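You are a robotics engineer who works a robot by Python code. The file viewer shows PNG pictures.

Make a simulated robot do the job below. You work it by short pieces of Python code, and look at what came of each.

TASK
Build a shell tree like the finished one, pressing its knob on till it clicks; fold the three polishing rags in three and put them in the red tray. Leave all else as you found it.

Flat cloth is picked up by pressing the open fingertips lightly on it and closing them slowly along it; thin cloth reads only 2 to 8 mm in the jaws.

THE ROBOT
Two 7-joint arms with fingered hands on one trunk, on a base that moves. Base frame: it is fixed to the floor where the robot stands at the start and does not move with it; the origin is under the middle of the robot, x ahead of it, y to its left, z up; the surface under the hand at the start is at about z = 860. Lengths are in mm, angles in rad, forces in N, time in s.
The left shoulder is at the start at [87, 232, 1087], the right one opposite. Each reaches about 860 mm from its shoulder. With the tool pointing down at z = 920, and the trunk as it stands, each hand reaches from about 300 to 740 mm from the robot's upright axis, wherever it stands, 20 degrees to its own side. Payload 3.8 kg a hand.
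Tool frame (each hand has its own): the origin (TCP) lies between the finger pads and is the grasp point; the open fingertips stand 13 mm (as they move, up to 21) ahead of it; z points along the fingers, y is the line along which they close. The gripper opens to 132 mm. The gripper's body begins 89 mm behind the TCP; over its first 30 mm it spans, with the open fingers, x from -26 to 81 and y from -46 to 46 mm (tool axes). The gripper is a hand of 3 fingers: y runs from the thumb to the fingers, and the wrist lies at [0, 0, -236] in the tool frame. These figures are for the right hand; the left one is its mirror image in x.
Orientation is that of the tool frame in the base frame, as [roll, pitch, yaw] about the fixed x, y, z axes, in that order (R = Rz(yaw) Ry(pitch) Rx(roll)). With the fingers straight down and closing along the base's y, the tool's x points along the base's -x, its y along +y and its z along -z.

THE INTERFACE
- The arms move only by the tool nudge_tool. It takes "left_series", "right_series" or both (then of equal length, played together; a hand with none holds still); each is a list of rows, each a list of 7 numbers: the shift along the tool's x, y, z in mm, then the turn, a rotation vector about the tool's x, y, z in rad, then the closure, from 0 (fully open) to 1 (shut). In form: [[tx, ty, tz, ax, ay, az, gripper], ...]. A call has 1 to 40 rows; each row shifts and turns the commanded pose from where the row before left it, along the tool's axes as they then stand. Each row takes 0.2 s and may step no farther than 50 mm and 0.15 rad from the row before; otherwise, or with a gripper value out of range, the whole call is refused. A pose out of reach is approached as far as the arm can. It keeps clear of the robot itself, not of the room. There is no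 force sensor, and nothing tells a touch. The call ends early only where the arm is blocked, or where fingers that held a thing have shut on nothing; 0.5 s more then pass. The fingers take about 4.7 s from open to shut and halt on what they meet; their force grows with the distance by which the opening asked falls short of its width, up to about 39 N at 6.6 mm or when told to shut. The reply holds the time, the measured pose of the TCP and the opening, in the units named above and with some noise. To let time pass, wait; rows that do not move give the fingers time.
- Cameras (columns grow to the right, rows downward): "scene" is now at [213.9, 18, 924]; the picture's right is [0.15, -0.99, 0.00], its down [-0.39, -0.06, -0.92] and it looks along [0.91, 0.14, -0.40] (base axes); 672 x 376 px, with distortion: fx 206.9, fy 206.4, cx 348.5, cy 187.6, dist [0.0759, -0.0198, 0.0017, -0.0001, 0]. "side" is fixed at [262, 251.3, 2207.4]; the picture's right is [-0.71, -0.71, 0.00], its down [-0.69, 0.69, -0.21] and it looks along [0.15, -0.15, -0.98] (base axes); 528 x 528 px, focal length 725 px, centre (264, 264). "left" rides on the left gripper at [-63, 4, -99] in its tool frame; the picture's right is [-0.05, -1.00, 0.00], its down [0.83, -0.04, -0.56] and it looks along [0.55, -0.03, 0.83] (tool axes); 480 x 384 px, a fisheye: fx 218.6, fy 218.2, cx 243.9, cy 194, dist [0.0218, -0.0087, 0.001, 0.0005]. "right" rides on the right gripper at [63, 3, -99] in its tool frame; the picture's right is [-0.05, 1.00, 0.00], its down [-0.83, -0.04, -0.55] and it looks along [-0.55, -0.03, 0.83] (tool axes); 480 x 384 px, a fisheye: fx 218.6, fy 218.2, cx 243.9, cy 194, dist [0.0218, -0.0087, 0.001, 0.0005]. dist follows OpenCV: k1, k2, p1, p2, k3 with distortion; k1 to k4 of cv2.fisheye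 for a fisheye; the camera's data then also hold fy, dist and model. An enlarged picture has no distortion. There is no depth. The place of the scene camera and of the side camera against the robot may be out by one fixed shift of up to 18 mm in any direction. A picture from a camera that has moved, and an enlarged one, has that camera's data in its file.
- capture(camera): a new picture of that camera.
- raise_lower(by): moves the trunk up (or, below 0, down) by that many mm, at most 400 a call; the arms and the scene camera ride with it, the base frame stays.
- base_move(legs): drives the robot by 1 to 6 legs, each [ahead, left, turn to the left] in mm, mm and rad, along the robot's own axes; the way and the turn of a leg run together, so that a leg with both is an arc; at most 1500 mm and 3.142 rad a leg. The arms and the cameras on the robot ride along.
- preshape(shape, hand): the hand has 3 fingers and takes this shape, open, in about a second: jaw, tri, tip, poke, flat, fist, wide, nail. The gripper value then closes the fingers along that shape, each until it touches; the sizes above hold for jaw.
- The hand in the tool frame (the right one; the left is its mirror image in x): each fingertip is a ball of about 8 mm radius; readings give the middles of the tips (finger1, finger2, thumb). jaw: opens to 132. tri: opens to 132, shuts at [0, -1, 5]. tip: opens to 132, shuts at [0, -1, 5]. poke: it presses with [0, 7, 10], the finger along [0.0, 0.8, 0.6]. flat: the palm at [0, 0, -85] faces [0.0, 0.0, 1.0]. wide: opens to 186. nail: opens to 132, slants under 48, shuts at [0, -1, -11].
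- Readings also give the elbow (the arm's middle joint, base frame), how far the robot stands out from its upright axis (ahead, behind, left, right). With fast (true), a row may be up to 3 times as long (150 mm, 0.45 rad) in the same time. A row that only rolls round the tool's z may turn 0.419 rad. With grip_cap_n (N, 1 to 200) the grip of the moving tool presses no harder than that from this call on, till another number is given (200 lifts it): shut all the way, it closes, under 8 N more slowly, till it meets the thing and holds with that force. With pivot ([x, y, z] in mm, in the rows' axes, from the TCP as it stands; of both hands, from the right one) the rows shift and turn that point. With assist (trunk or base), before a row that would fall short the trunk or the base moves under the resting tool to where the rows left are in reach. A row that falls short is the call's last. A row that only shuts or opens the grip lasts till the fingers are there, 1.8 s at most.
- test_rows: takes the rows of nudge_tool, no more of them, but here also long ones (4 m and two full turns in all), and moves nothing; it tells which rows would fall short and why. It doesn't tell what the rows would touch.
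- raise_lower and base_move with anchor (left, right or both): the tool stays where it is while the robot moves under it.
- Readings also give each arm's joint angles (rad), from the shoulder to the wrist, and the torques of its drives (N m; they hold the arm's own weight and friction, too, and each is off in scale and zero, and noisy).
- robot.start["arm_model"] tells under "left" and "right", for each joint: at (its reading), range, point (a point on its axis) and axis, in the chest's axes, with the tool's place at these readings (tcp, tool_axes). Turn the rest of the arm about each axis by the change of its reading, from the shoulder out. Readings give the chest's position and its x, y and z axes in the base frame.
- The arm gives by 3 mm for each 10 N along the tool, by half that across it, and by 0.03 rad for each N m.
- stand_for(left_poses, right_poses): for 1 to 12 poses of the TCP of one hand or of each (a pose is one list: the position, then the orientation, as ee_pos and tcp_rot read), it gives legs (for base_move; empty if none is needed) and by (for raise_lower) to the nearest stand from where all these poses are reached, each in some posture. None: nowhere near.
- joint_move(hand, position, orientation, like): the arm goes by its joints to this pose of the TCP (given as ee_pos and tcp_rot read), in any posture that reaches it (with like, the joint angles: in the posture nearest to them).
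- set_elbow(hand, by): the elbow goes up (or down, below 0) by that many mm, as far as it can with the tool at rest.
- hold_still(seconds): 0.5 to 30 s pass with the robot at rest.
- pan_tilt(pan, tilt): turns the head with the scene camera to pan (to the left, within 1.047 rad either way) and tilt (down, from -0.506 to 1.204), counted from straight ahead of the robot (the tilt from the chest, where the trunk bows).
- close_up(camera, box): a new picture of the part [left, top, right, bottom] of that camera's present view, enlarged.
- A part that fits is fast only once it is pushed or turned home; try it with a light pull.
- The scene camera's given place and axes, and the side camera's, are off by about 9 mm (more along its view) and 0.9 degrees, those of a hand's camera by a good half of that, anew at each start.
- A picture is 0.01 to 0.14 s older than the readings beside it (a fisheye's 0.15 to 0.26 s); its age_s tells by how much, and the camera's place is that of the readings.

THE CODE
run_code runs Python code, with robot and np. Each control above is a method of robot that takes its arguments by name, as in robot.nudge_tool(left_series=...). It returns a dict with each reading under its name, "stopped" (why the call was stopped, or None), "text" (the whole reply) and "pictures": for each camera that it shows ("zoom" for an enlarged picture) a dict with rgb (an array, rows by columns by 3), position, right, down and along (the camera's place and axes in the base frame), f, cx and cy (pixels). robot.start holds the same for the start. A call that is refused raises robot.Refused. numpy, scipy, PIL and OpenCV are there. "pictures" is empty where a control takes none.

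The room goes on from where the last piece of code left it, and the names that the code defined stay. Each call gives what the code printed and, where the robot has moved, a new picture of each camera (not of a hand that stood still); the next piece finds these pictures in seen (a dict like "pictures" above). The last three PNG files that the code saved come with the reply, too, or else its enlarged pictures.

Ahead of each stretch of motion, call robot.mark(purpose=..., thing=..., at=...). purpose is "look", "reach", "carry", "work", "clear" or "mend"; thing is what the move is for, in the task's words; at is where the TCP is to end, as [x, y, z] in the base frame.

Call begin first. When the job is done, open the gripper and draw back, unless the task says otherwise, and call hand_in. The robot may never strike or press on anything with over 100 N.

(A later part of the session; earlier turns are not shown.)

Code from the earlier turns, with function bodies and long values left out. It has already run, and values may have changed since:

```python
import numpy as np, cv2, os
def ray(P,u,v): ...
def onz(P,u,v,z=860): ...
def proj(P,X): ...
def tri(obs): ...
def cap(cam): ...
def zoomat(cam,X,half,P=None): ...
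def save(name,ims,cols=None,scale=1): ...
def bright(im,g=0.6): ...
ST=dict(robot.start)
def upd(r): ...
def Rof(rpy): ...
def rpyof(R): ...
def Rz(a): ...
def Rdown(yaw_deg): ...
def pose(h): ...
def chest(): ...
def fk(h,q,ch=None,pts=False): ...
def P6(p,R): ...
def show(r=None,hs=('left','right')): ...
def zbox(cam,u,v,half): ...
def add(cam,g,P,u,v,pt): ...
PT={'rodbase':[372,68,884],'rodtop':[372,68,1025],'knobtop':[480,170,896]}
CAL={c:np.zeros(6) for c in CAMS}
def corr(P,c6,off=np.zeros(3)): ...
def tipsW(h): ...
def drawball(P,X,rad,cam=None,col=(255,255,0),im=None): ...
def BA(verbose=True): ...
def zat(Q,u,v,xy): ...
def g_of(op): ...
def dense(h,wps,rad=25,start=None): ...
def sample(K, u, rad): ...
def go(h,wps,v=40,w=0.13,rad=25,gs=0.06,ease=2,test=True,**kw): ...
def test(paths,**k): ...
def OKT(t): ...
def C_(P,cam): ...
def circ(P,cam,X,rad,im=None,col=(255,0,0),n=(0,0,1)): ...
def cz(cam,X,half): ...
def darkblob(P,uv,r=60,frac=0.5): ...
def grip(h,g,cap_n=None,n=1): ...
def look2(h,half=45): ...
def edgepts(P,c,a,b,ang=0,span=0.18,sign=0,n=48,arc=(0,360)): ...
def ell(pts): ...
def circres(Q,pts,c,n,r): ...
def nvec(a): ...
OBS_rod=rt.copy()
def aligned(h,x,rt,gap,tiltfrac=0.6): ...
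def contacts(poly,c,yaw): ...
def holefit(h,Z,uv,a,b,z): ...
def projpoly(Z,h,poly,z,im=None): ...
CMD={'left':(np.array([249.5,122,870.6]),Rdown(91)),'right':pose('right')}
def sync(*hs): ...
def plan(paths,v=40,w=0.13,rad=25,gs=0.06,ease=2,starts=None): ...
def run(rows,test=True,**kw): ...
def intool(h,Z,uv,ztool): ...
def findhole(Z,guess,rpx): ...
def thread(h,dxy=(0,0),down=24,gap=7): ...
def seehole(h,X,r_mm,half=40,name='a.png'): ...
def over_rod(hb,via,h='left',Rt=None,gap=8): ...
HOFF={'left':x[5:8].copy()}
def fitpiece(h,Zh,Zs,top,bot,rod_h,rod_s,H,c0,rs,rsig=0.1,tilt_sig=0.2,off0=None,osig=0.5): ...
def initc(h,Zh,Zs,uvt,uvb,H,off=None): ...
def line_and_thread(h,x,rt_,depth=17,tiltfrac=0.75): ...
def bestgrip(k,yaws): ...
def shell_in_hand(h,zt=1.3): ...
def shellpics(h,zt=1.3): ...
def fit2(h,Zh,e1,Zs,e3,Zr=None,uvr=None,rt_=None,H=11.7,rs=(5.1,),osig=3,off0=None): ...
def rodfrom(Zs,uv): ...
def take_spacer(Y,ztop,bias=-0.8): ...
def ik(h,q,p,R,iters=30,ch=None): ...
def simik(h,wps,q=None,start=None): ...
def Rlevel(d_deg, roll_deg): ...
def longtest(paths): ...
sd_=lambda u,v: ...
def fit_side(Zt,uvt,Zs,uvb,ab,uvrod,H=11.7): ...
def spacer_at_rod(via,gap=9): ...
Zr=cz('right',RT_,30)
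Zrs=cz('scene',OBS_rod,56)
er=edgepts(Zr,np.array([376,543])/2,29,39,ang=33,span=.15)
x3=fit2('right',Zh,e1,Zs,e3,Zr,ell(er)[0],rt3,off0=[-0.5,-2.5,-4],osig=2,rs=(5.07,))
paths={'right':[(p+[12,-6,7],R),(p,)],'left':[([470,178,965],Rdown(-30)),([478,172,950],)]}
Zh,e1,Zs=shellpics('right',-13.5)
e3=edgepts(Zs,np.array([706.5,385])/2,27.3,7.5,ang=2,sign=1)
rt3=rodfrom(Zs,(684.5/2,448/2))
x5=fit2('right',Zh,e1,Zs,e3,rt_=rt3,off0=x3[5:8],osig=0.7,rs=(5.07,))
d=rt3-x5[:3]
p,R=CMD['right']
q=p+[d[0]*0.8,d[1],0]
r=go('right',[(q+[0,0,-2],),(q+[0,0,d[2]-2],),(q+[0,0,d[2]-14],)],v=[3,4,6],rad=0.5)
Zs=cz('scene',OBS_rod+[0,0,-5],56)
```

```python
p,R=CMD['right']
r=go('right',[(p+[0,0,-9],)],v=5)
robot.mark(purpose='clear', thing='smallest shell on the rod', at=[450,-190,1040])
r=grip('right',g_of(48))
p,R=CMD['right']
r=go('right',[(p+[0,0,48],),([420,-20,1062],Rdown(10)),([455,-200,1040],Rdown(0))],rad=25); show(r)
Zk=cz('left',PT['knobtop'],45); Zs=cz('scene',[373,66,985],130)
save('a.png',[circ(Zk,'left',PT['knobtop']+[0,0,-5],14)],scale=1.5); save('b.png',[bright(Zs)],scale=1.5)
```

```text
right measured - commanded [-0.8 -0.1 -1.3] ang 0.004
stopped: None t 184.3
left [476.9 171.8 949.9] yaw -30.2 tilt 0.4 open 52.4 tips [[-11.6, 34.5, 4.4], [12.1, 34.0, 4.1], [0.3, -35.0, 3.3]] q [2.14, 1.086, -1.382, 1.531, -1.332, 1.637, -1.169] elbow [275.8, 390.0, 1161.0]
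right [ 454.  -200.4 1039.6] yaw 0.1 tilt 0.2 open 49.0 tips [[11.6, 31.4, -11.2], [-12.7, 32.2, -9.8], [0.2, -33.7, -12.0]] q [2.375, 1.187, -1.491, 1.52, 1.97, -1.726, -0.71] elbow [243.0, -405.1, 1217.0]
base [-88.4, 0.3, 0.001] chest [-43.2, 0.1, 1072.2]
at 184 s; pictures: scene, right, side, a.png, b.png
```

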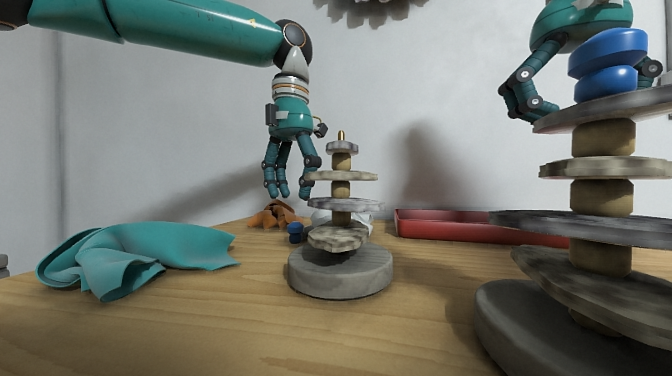

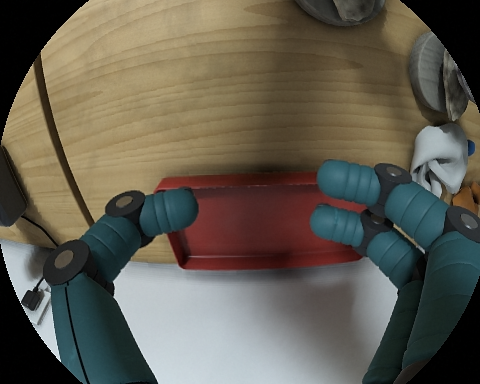

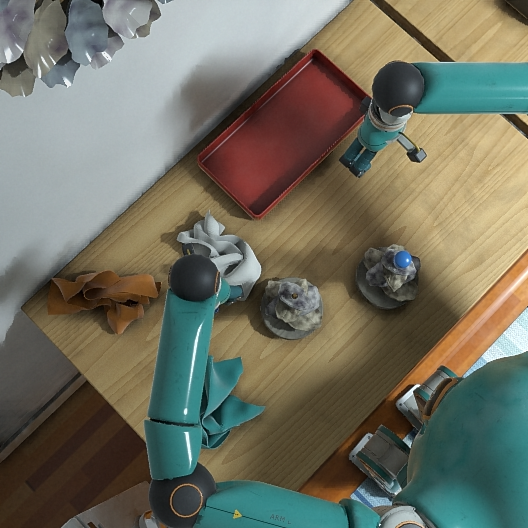

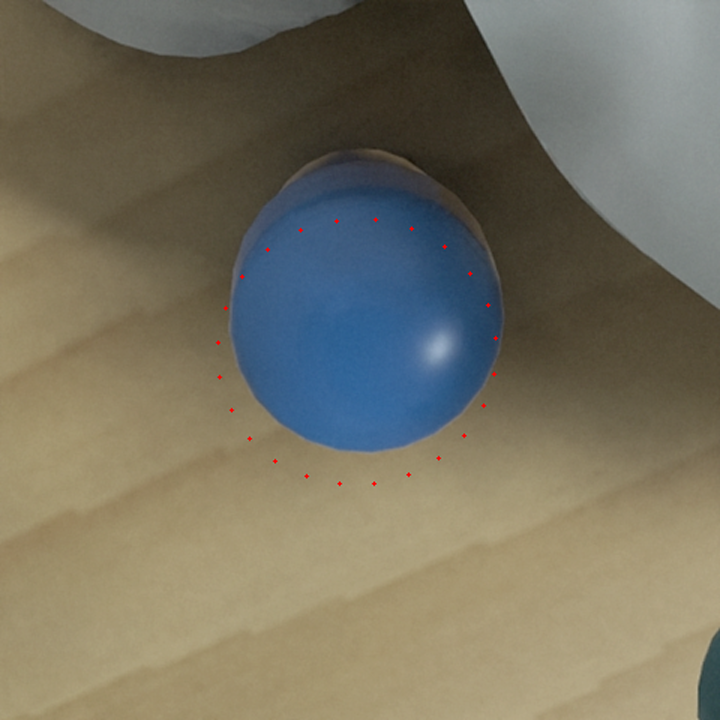

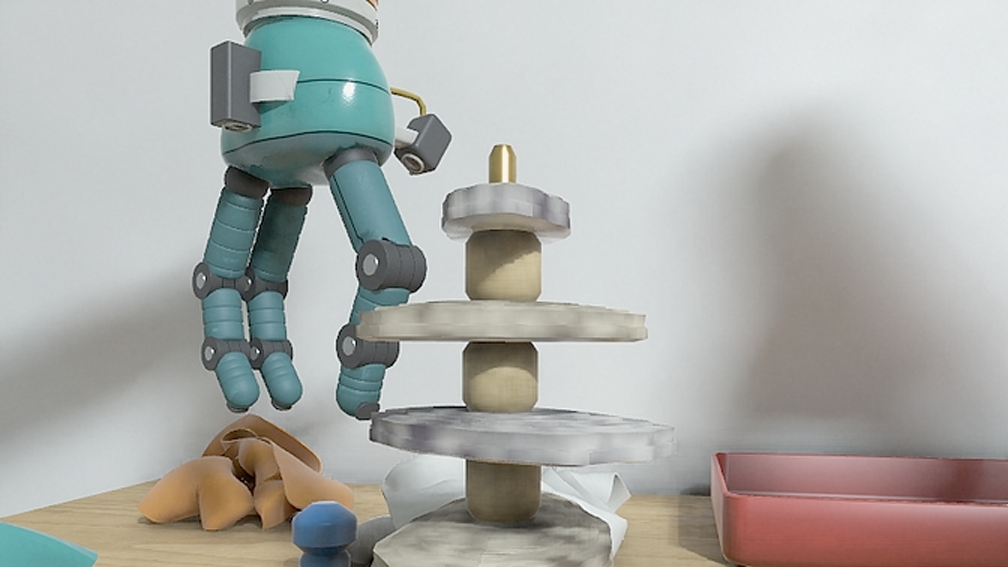

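```python
Yk=onz(C_(Zk,'left'),366.5/1.5,318/1.5,891); print(Yk)
Rk=Rdown(-30)
t=Yk-Rk[:,1]*1.6+Rk[:,0]*0.6+[0.6,0.2,0]; t[2]=892
robot.mark(purpose='reach', thing='blue knob', at=[float(v) for v in t])
r=go('left',[(t+[0,0,24],Rk,g_of(48)),(t,)],v=16)
r=grip('left',1.0,7.5); show(r,['left'])
r=grip('left',1.0,25); show(r,['left'])
Z=cz('left',pose('left')[0],45); Zs=cz('scene',pose('left')[0],56); save('a.png',[bright(Z),bright(Zs)],scale=1.5)
```

```text
[482.4 165.4 891. ]
   left measured - commanded [-1.5 -0.1 -0.8] ang 0.008
   left measured - commanded [-1.7 -0.1  0.1] ang 0.008
stopped: None t 187.6
left [480.  164.4 892.1] yaw -30.2 tilt 0.4 open 19.4 tips [[-11.7, 18.8, 4.8], [11.0, 16.8, 4.6], [0.5, -17.8, 4.3]] q [2.056, 1.054, -1.426, 1.553, -1.393, 1.527, -1.148] elbow [283.1, 388.0, 1138.1]
base [-88.4, 0.3, 0.001] chest [-43.2, -0.1, 1073.2]
   left measured - commanded [-1.7 -0.1  0. ] ang 0.008
stopped: None t 188.3
left [480.  164.4 892. ] yaw -30.2 tilt 0.4 open 20.4 tips [[-12.5, 16.7, 5.0], [11.0, 16.8, 4.6], [0.6, -17.0, 3.2]] q [2.056, 1.054, -1.426, 1.553, -1.393, 1.527, -1.148] elbow [283.0, 388.1, 1136.9]
base [-88.4, 0.3, 0.001] chest [-43.1, 0.0, 1073.2]
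at 188 s; pictures: scene, left, side
```

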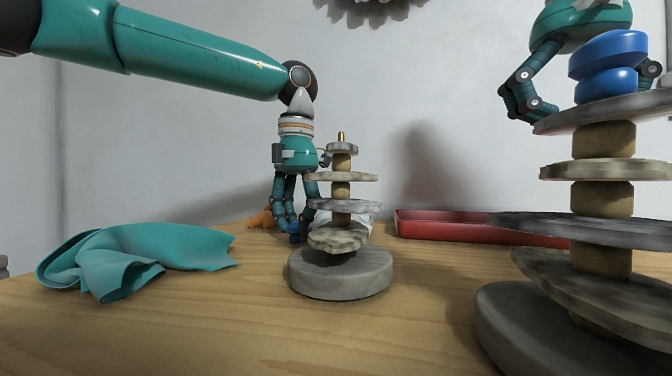

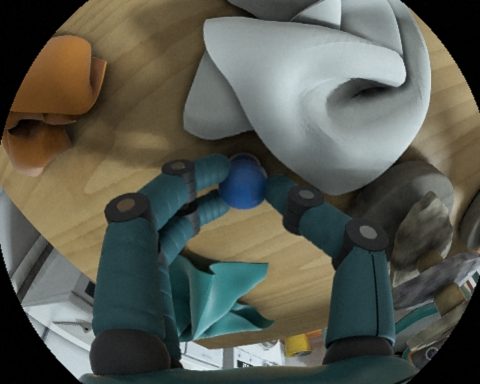

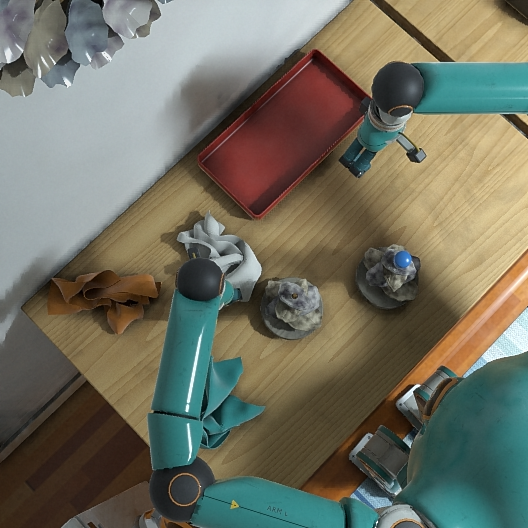

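```python
robot.mark(purpose='carry', thing='blue knob onto the rod', at=[375,60,1044])
Zh,Zs=over_rod(np.array([-1.5,1.5,29.5]),[([482,166,960],),([440,125,1078],Rdown(-10))],gap=9)
Zs=cz('scene',OBS_rod+[0,0,19],60); save('b.png',[circ(Zs,'scene',OBS_rod,2.4,im=bright(Zs,0.5))],scale=2)
```

```text
stopped: None t 191.2
left [ 373.    60.1 1065.2] yaw -0.3 tilt 0.5 open 19.7 tips [[-12.5, 16.7, 5.0], [11.0, 16.8, 4.6], [0.6, -17.0, 3.2]] q [2.45, 0.949, -1.353, 1.656, -1.072, 1.744, -0.279] elbow [271.1, 332.1, 1239.0]
base [-88.4, 0.3, 0.001] chest [-43.0, -0.1, 1072.0]
at 191 s; pictures: scene, left, side, a.png, b.png
```

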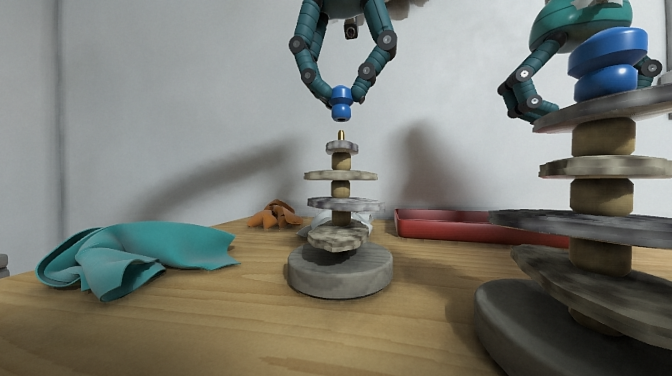

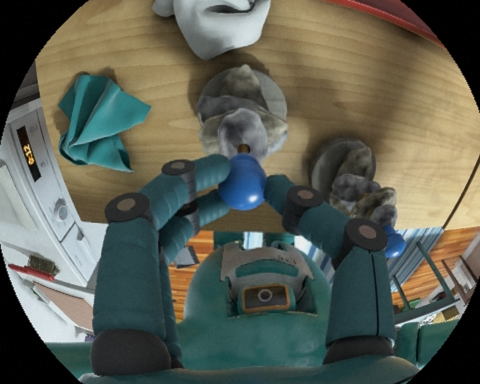

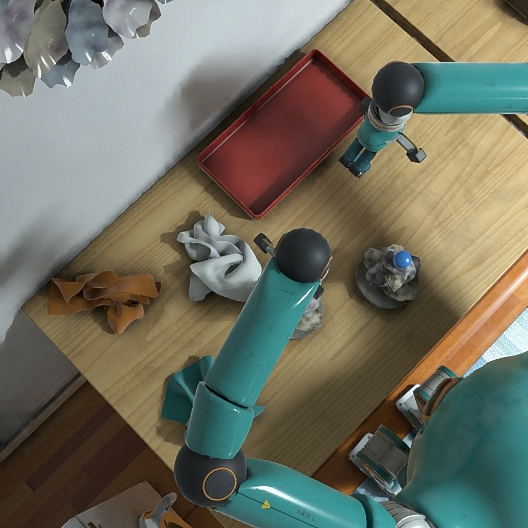

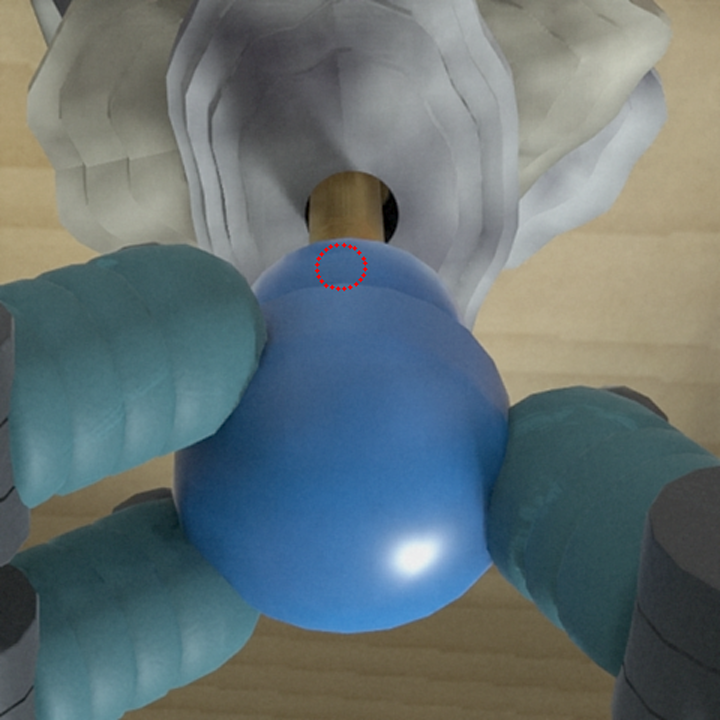

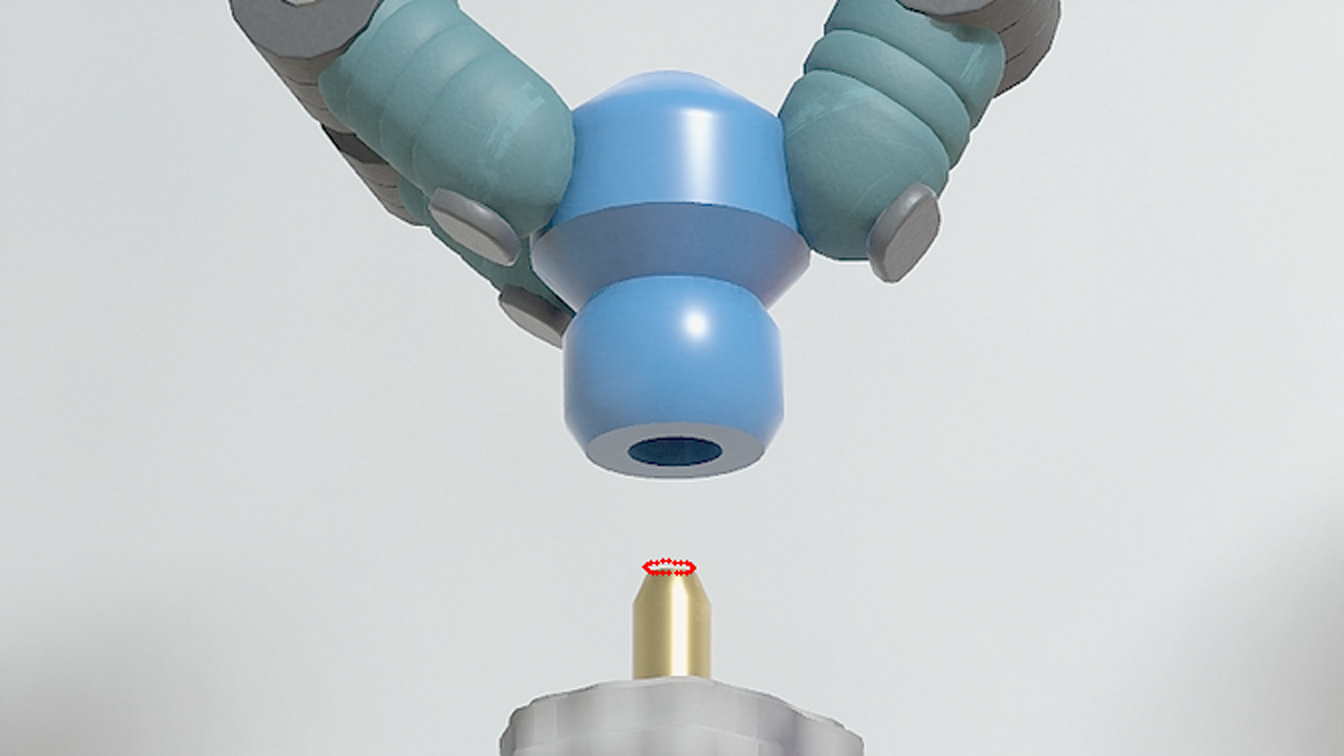

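```python
Qh=corr(Zh,CAL['left'],HOFF['left']); Qs=C_(Zs,'scene')
rt5=rodfrom(Zs,(672/2,570/2)); print('rod',rt5)
zD=zat(Qs,672/2,678/2,rt5-[12,2,0])[2]; print('top of the last shell',zD)
e3=edgepts(Zs,np.array([675,451])/2,23.5,7.3,sign=1); print(ell(e3))
b=zat(Qs,*ell(e3)[0],rt5); sc_=((b-Qs['position'])@Qs['along'])/Zs['f']/2
rf=(784-563)/2*sc_; rc=(809-531)/2*sc_; print('bottom',b,'hole r',ell(e3)[2]*2*sc_,'foot r',rf,'cap r',rc)
zf=zat(Qs,565/2,416/2,rt5)[2]; zc1=zat(Qs,531/2,254/2,rt5)[2]; zc2=zat(Qs,672/2,70/2,rt5-[5,1,0])[2]; print(zf,zc1,zc2)
pr=onz(Qh,347/1.5,171/1.5,1011)-[4,0,0]; pf=onz(Qh,350/1.5,238/1.5,zf)-[rf,0,0]; pc=onz(Qh,345/1.5,287/1.5,zc1)-[rc,0,0]; pn=onz(Qh,343/1.5,632/1.5,zc1+9.4)+[rc,0,0]
print('rod',pr,'foot',pf,'cap low',pc,'cap high',pn)
```

```text
rod [ 373.4   65.5 1023.7]
top of the last shell 1010.6790714911251
(array([337.7, 225.8]), 7.547549247741699, 23.6193904876709, 89.54169464111328)
bottom [ 373.4   65.2 1035.4] hole r 4.6667035375428485 foot r 10.916258426898443 cap r 13.731763994017047
1038.5277409499245 1054.0993350558222 1070.2470919626198
rod [ 374.    65.4 1011. ] foot [ 371.7   65.3 1038.5] cap low [ 371.6   65.9 1054.1] cap high [ 372.4   65.  1063.5]
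at 191 s; pictures: none, as the robot has not moved
```

```python
p,R=CMD['left']; q=p+[2.0,0.5,0]
r=go('left',[(q+[0,0,-7],),(q+[0,0,-17],)],v=[5,3.5],rad=1); show(r,['left']); print(CMD['left'][0])
def knobpic(name='b.png'):
    Zs=cz('scene',OBS_rod+[0,0,2],60); save(name,[bright(Zs,0.6)],scale=2); return Zs
Zs=knobpic(); print(ST['left_joint torques'])
```

```text
left measured - commanded [-1.6 -0.4 -0.6] ang 0.012
stopped: None t 192.8
left [ 374.8   60.7 1047.9] yaw -0.4 tilt 0.6 open 19.7 tips [[-12.5, 16.7, 5.0], [11.0, 16.8, 4.6], [0.6, -17.0, 3.2]] q [2.419, 0.953, -1.36, 1.686, -1.096, 1.714, -0.272] elbow [273.9, 335.0, 1231.1]
base [-88.4, 0.3, 0.001] chest [-43.0, 0.0, 1072.0]
[ 376.4   61.1 1048.5]
[16.78, 3.05, 5.47, -2.12, -0.13, -0.04, 0.04]
at 193 s; pictures: scene, left, side, b.png
```

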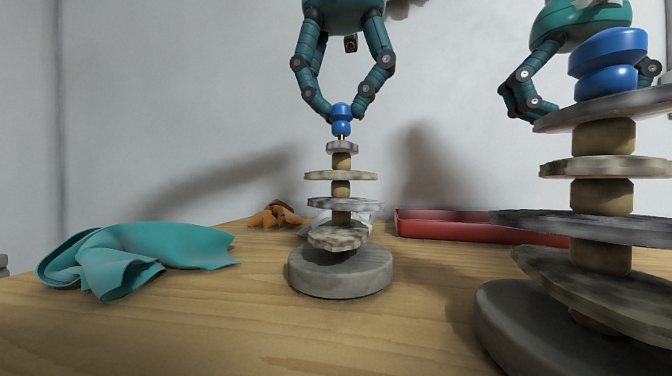

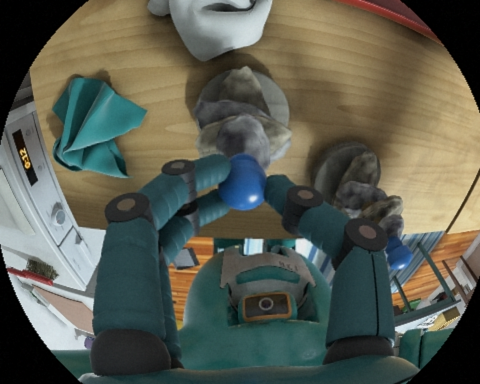

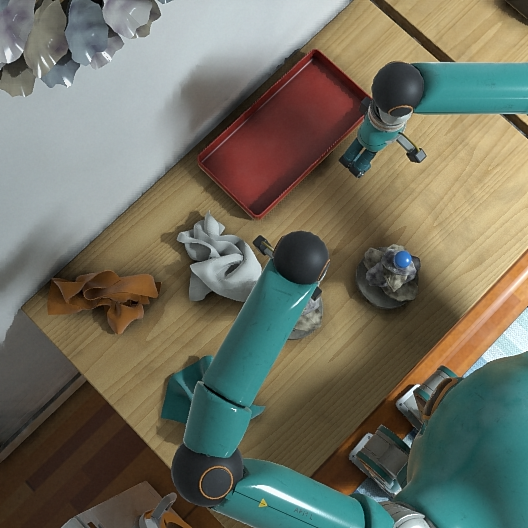

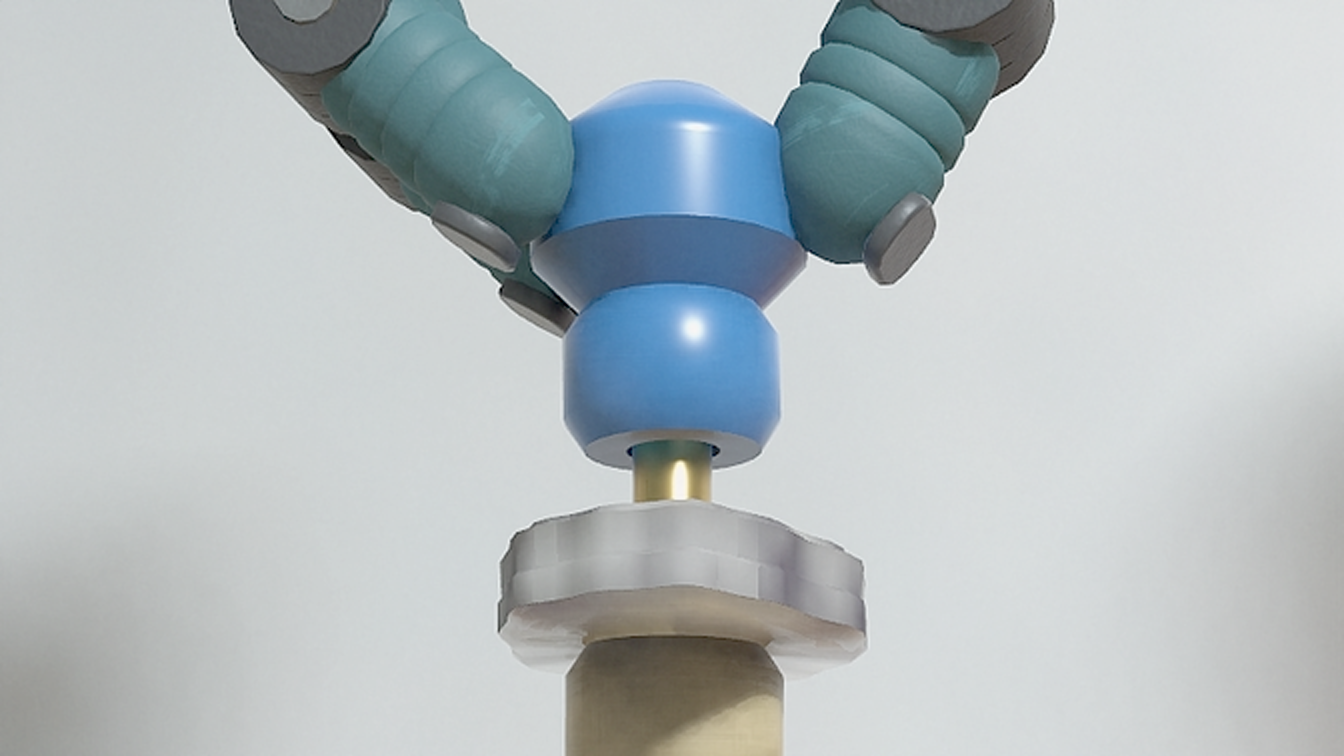

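```python
robot.mark(purpose='work', thing='press the knob on till it clicks', at=[376,61,1040])
p,R=CMD['left']; pk0=p.copy()
r=go('left',[(p+[0,0,-12],)],v=3,ease=1,grip_cap_n=35); show(r,['left']); print(ST['left_joint torques'])
Zs=knobpic()
Zm=cz('scene',[287,-98,1015],90); save('c.png',[bright(Zm,.6)],scale=1.5)
```

```text
left measured - commanded [-2.  -1.   4.9] ang 0.008
stopped: None t 194.3
left [ 374.4   60.1 1041.4] yaw -0.4 tilt 0.2 open 20.1 tips [[-11.8, 15.8, 5.3], [12.0, 16.5, 4.4], [0.5, -16.7, 2.9]] q [2.409, 0.956, -1.361, 1.705, -1.11, 1.696, -0.265] elbow [274.9, 337.1, 1228.0]
base [-88.4, 0.3, 0.001] chest [-43.8, -0.1, 1072.1]
[11.86, 1.32, 1.79, -0.93, -0.18, -0.3, 0.02]
at 194 s; pictures: scene, left, side, b.png, c.png
```

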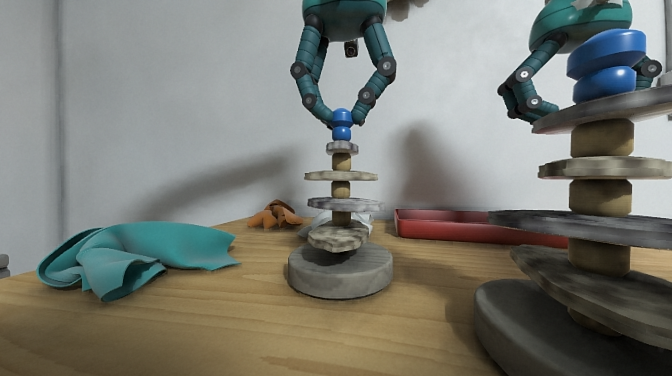

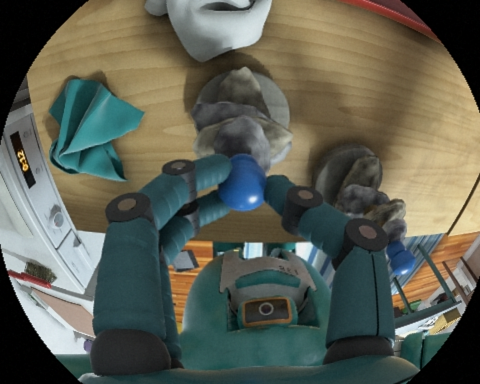

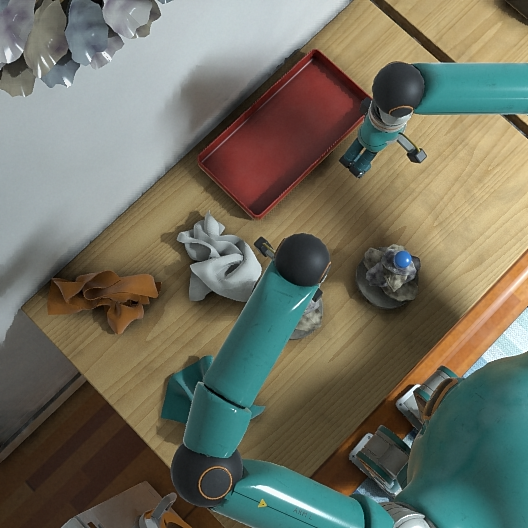

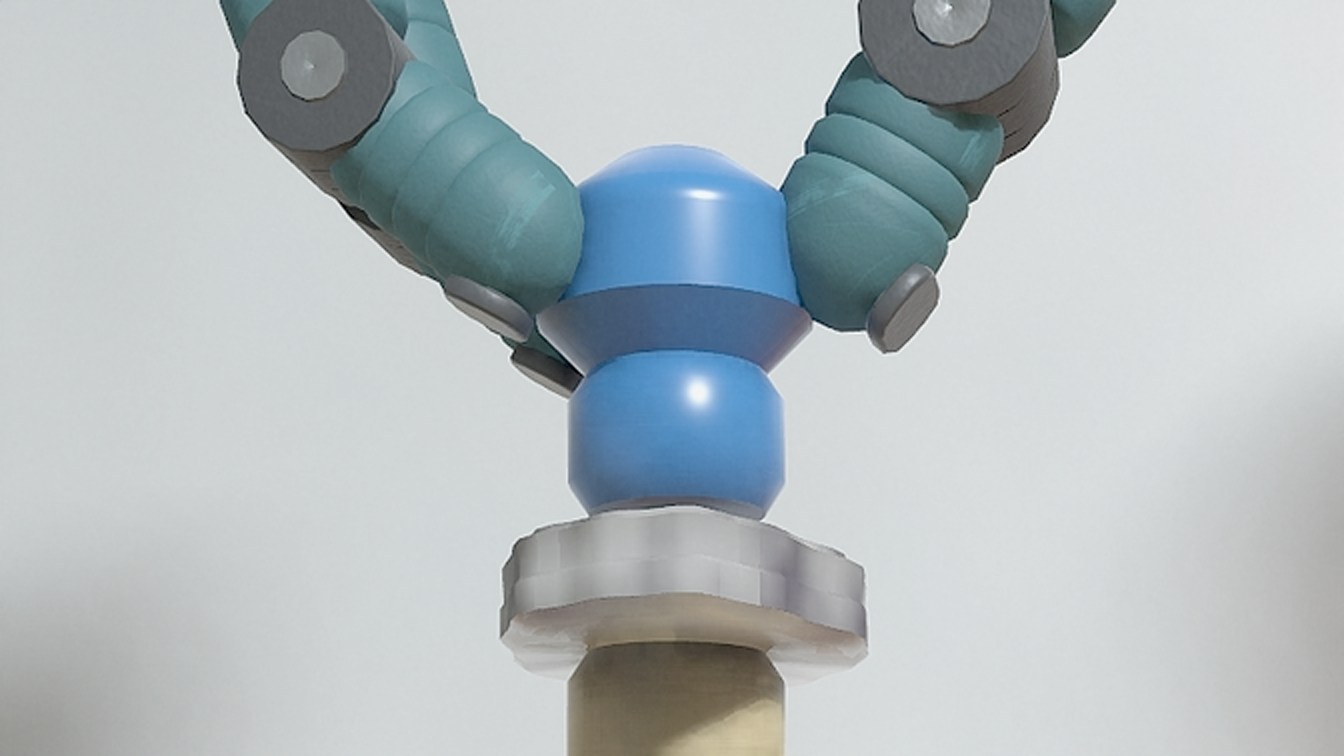

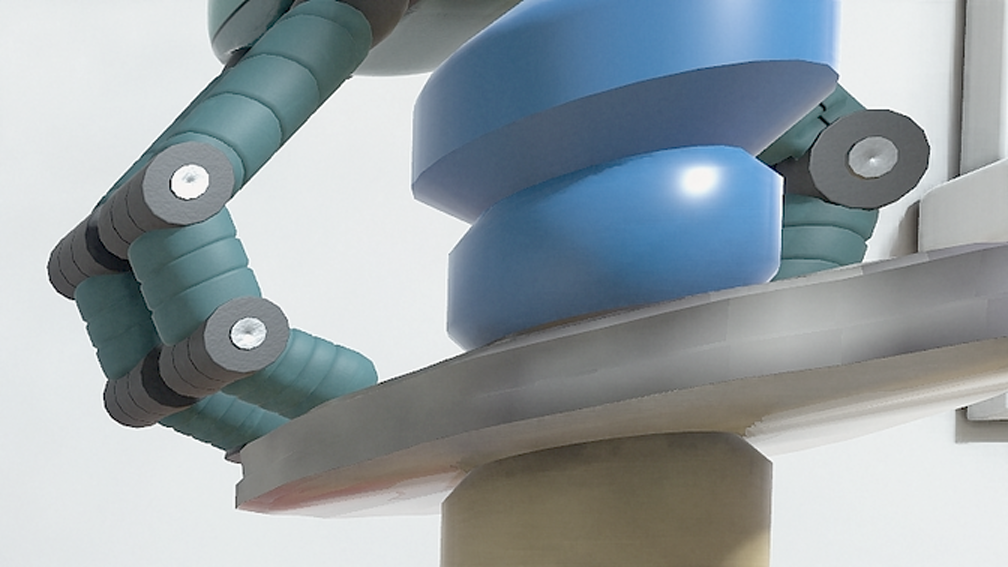

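```python
def dz(Z,a,b,xy,s):
    Q=C_(Z,'scene'); return zat(Q,a[0]/s,a[1]/s,xy)[2]-zat(Q,b[0]/s,b[1]/s,xy)[2]
mk=[289.5,-100]
print('model',dz(Zm,(448,335),(442,510),mk,1.5),dz(Zm,(780,262),(772,463),mk,1.5),'mine',dz(Zs,(568,484),(567,681),rt5,2),dz(Zs,(785,484),(785,681),rt5,2))
p,R=CMD['left']
r=go('left',[(p+[0,0,-8.5],)],v=2.5,ease=1); show(r,['left']); print(ST['left_joint torques'])
Zs=knobpic()
```

```text
model 18.419076651302476 18.487817686392873 mine 19.442523190884685 19.50174019377164
   left measured - commanded [-2.4 -1.2 11.5] ang 0.007
stopped: None t 195.5
left [ 374.    59.9 1039.5] yaw -0.4 tilt 0.2 open 20.7 tips [[-11.9, 16.9, 4.1], [11.3, 16.6, 4.1], [-0.2, -15.4, 2.2]] q [2.402, 0.958, -1.36, 1.714, -1.115, 1.691, -0.262] elbow [275.1, 338.0, 1226.8]
base [-88.4, 0.4, 0.001] chest [-44.4, 0.1, 1072.1]
[5.99, -1.89, -1.53, 0.74, -0.15, -0.65, 0.0]
at 195 s; pictures: scene, side, b.png
```

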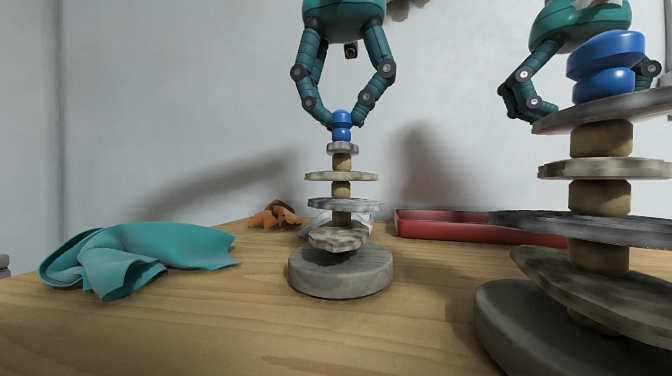

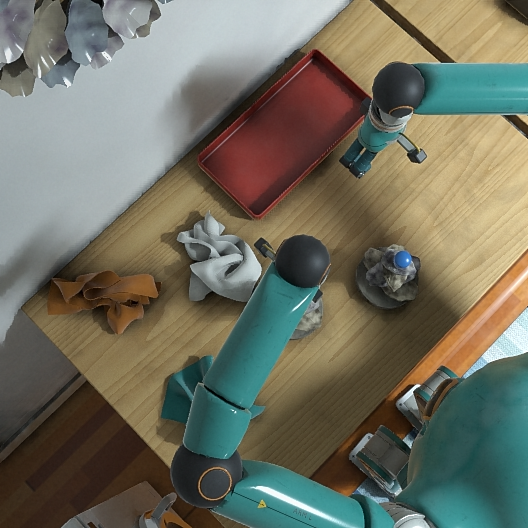

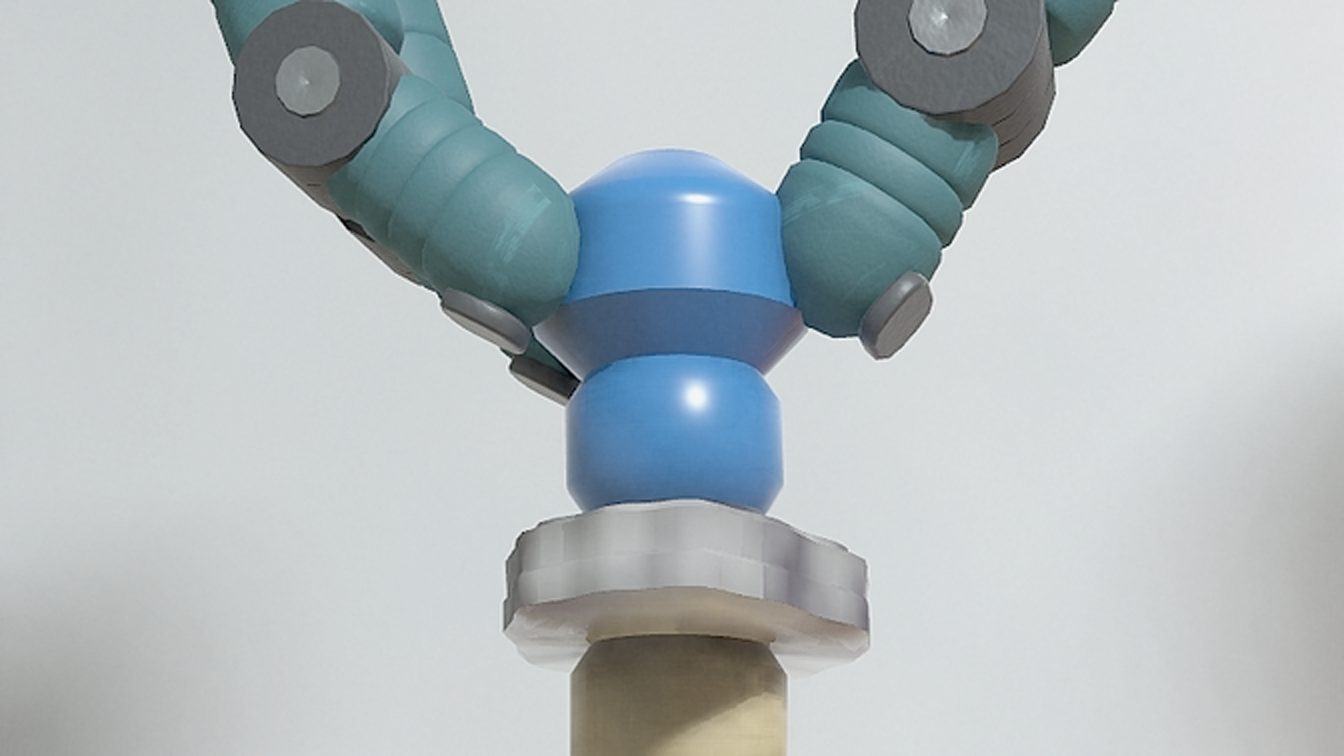

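```python
p,R=CMD['left']
r=go('left',[([p[0]-1.2,p[1]-0.5,1044.0],)],v=4,ease=1); show(r,['left']); print(ST['left_joint torques'])
Zs=knobpic(); Zb=cz('scene',[373,66,875],80); save('c.png',[bright(Zb)],scale=1.5)
```

```text
left measured - commanded [-1.  -0.1 -3.3] ang 0.011
stopped: None t 196.9
left [ 374.2   60.5 1040.7] yaw -0.4 tilt 0.5 open 20.4 tips [[-12.2, 17.1, 5.0], [11.2, 16.9, 5.5], [-0.2, -15.4, 2.2]] q [2.407, 0.955, -1.356, 1.707, -1.108, 1.703, -0.262] elbow [275.0, 335.9, 1226.9]
base [-88.4, 0.3, 0.001] chest [-42.9, -0.3, 1071.8]
[19.24, 5.21, 7.36, -2.7, -0.1, -0.03, -0.02]
at 197 s; pictures: scene, side, b.png, c.png
```

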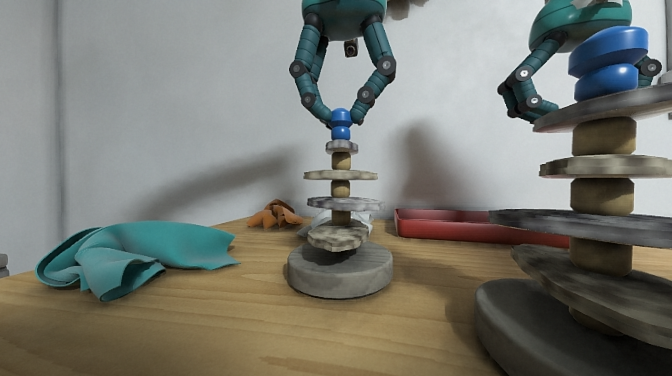

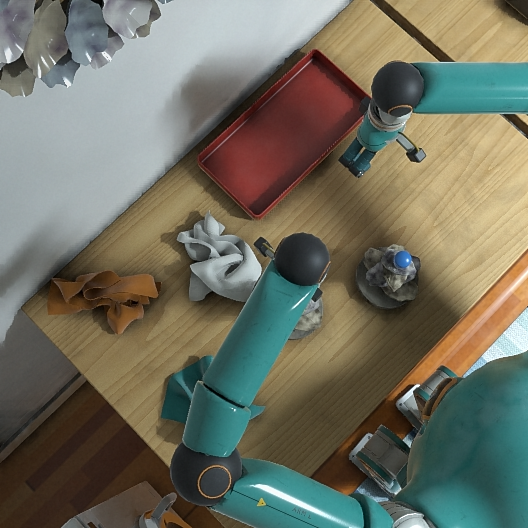

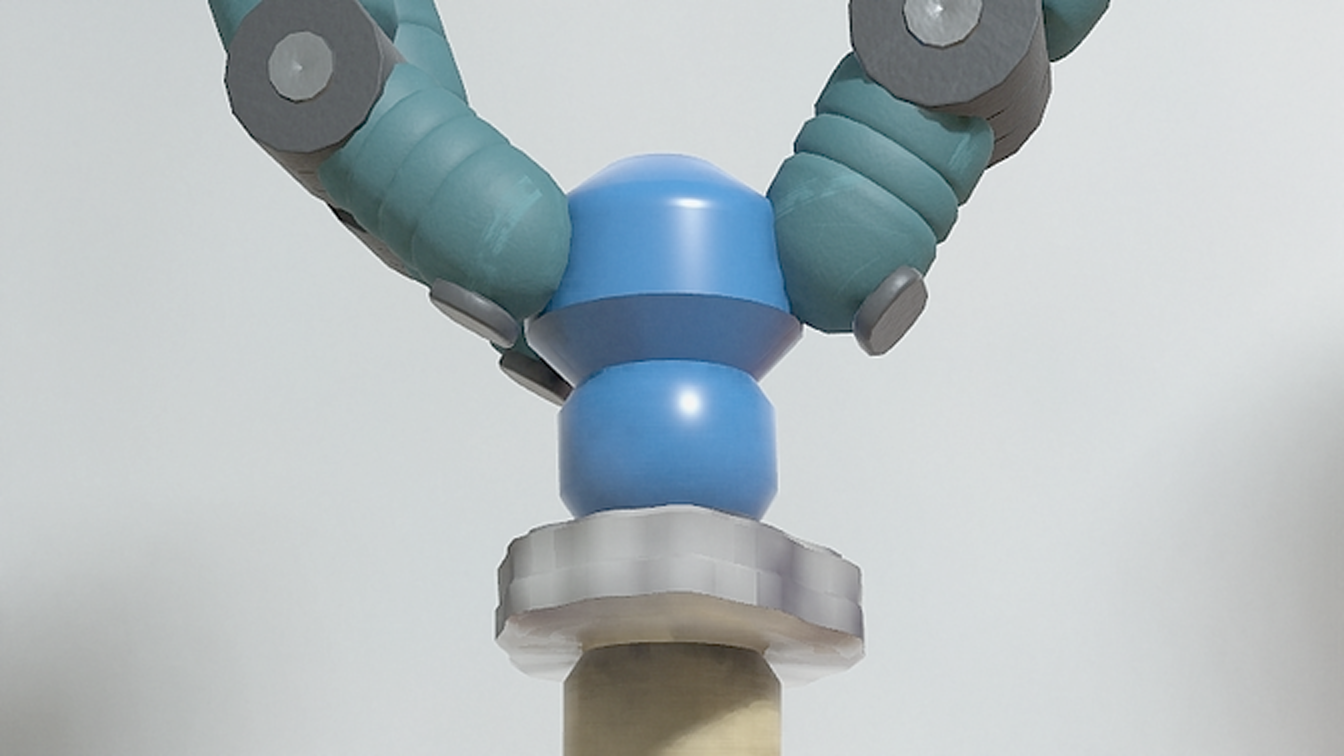

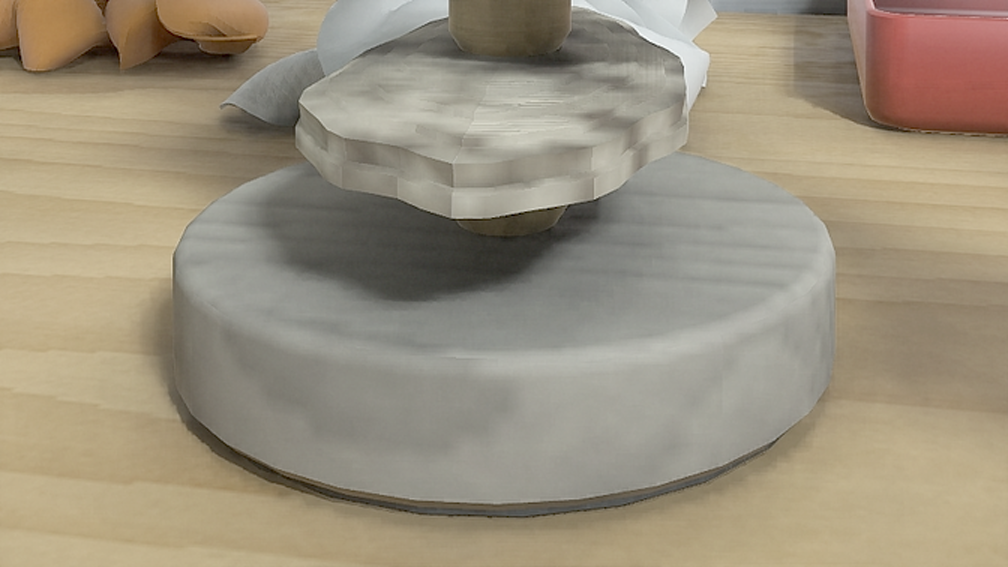

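```python
p,R=CMD['left']
robot.mark(purpose='clear', thing='finished shell tree', at=[400,200,1080])
r=go('left',[([p[0],p[1],1041.2],)],v=4,ease=0)
r=grip('left',g_of(46),200)
r=go('left',[([p[0],p[1]+2,1072],),([420,150,1085],Rdown(0),g_of(46))],rad=20); show(r)
Z1=cz('left',[350,300,880],85); Z2_=cz('side',[350,300,880],70); Z3=cz('scene',[340,290,880],130)
save('a.png',[bright(Z1,.8)],scale=2); save('b.png',[bright(Z2_,.8)],scale=1.5); save('c.png',[bright(Z3,.7)],scale=2)
```

```text
left measured - commanded [-1.4 -0.5 -1.2] ang 0.008
stopped: None t 200.3
left [ 419.2  149.4 1084.8] yaw -0.4 tilt 0.3 open 45.9 tips [[-12.2, 30.3, 5.1], [12.7, 30.5, 4.4], [-0.2, -32.0, 4.1]] q [2.405, 1.105, -1.342, 1.545, -1.127, 1.845, -0.538] elbow [254.0, 379.9, 1228.9]
right [ 454.5 -200.1 1039.9] yaw 0.1 tilt 0.2 open 49.0 tips [[11.6, 31.4, -11.2], [-12.7, 32.2, -9.8], [0.2, -33.7, -12.0]] q [2.374, 1.185, -1.491, 1.52, 1.97, -1.724, -0.71] elbow [242.9, -405.0, 1218.0]
base [-88.4, 0.3, 0.001] chest [-43.1, -0.2, 1072.7]
at 200 s; pictures: scene, left, side, a.png, b.png, c.png
```

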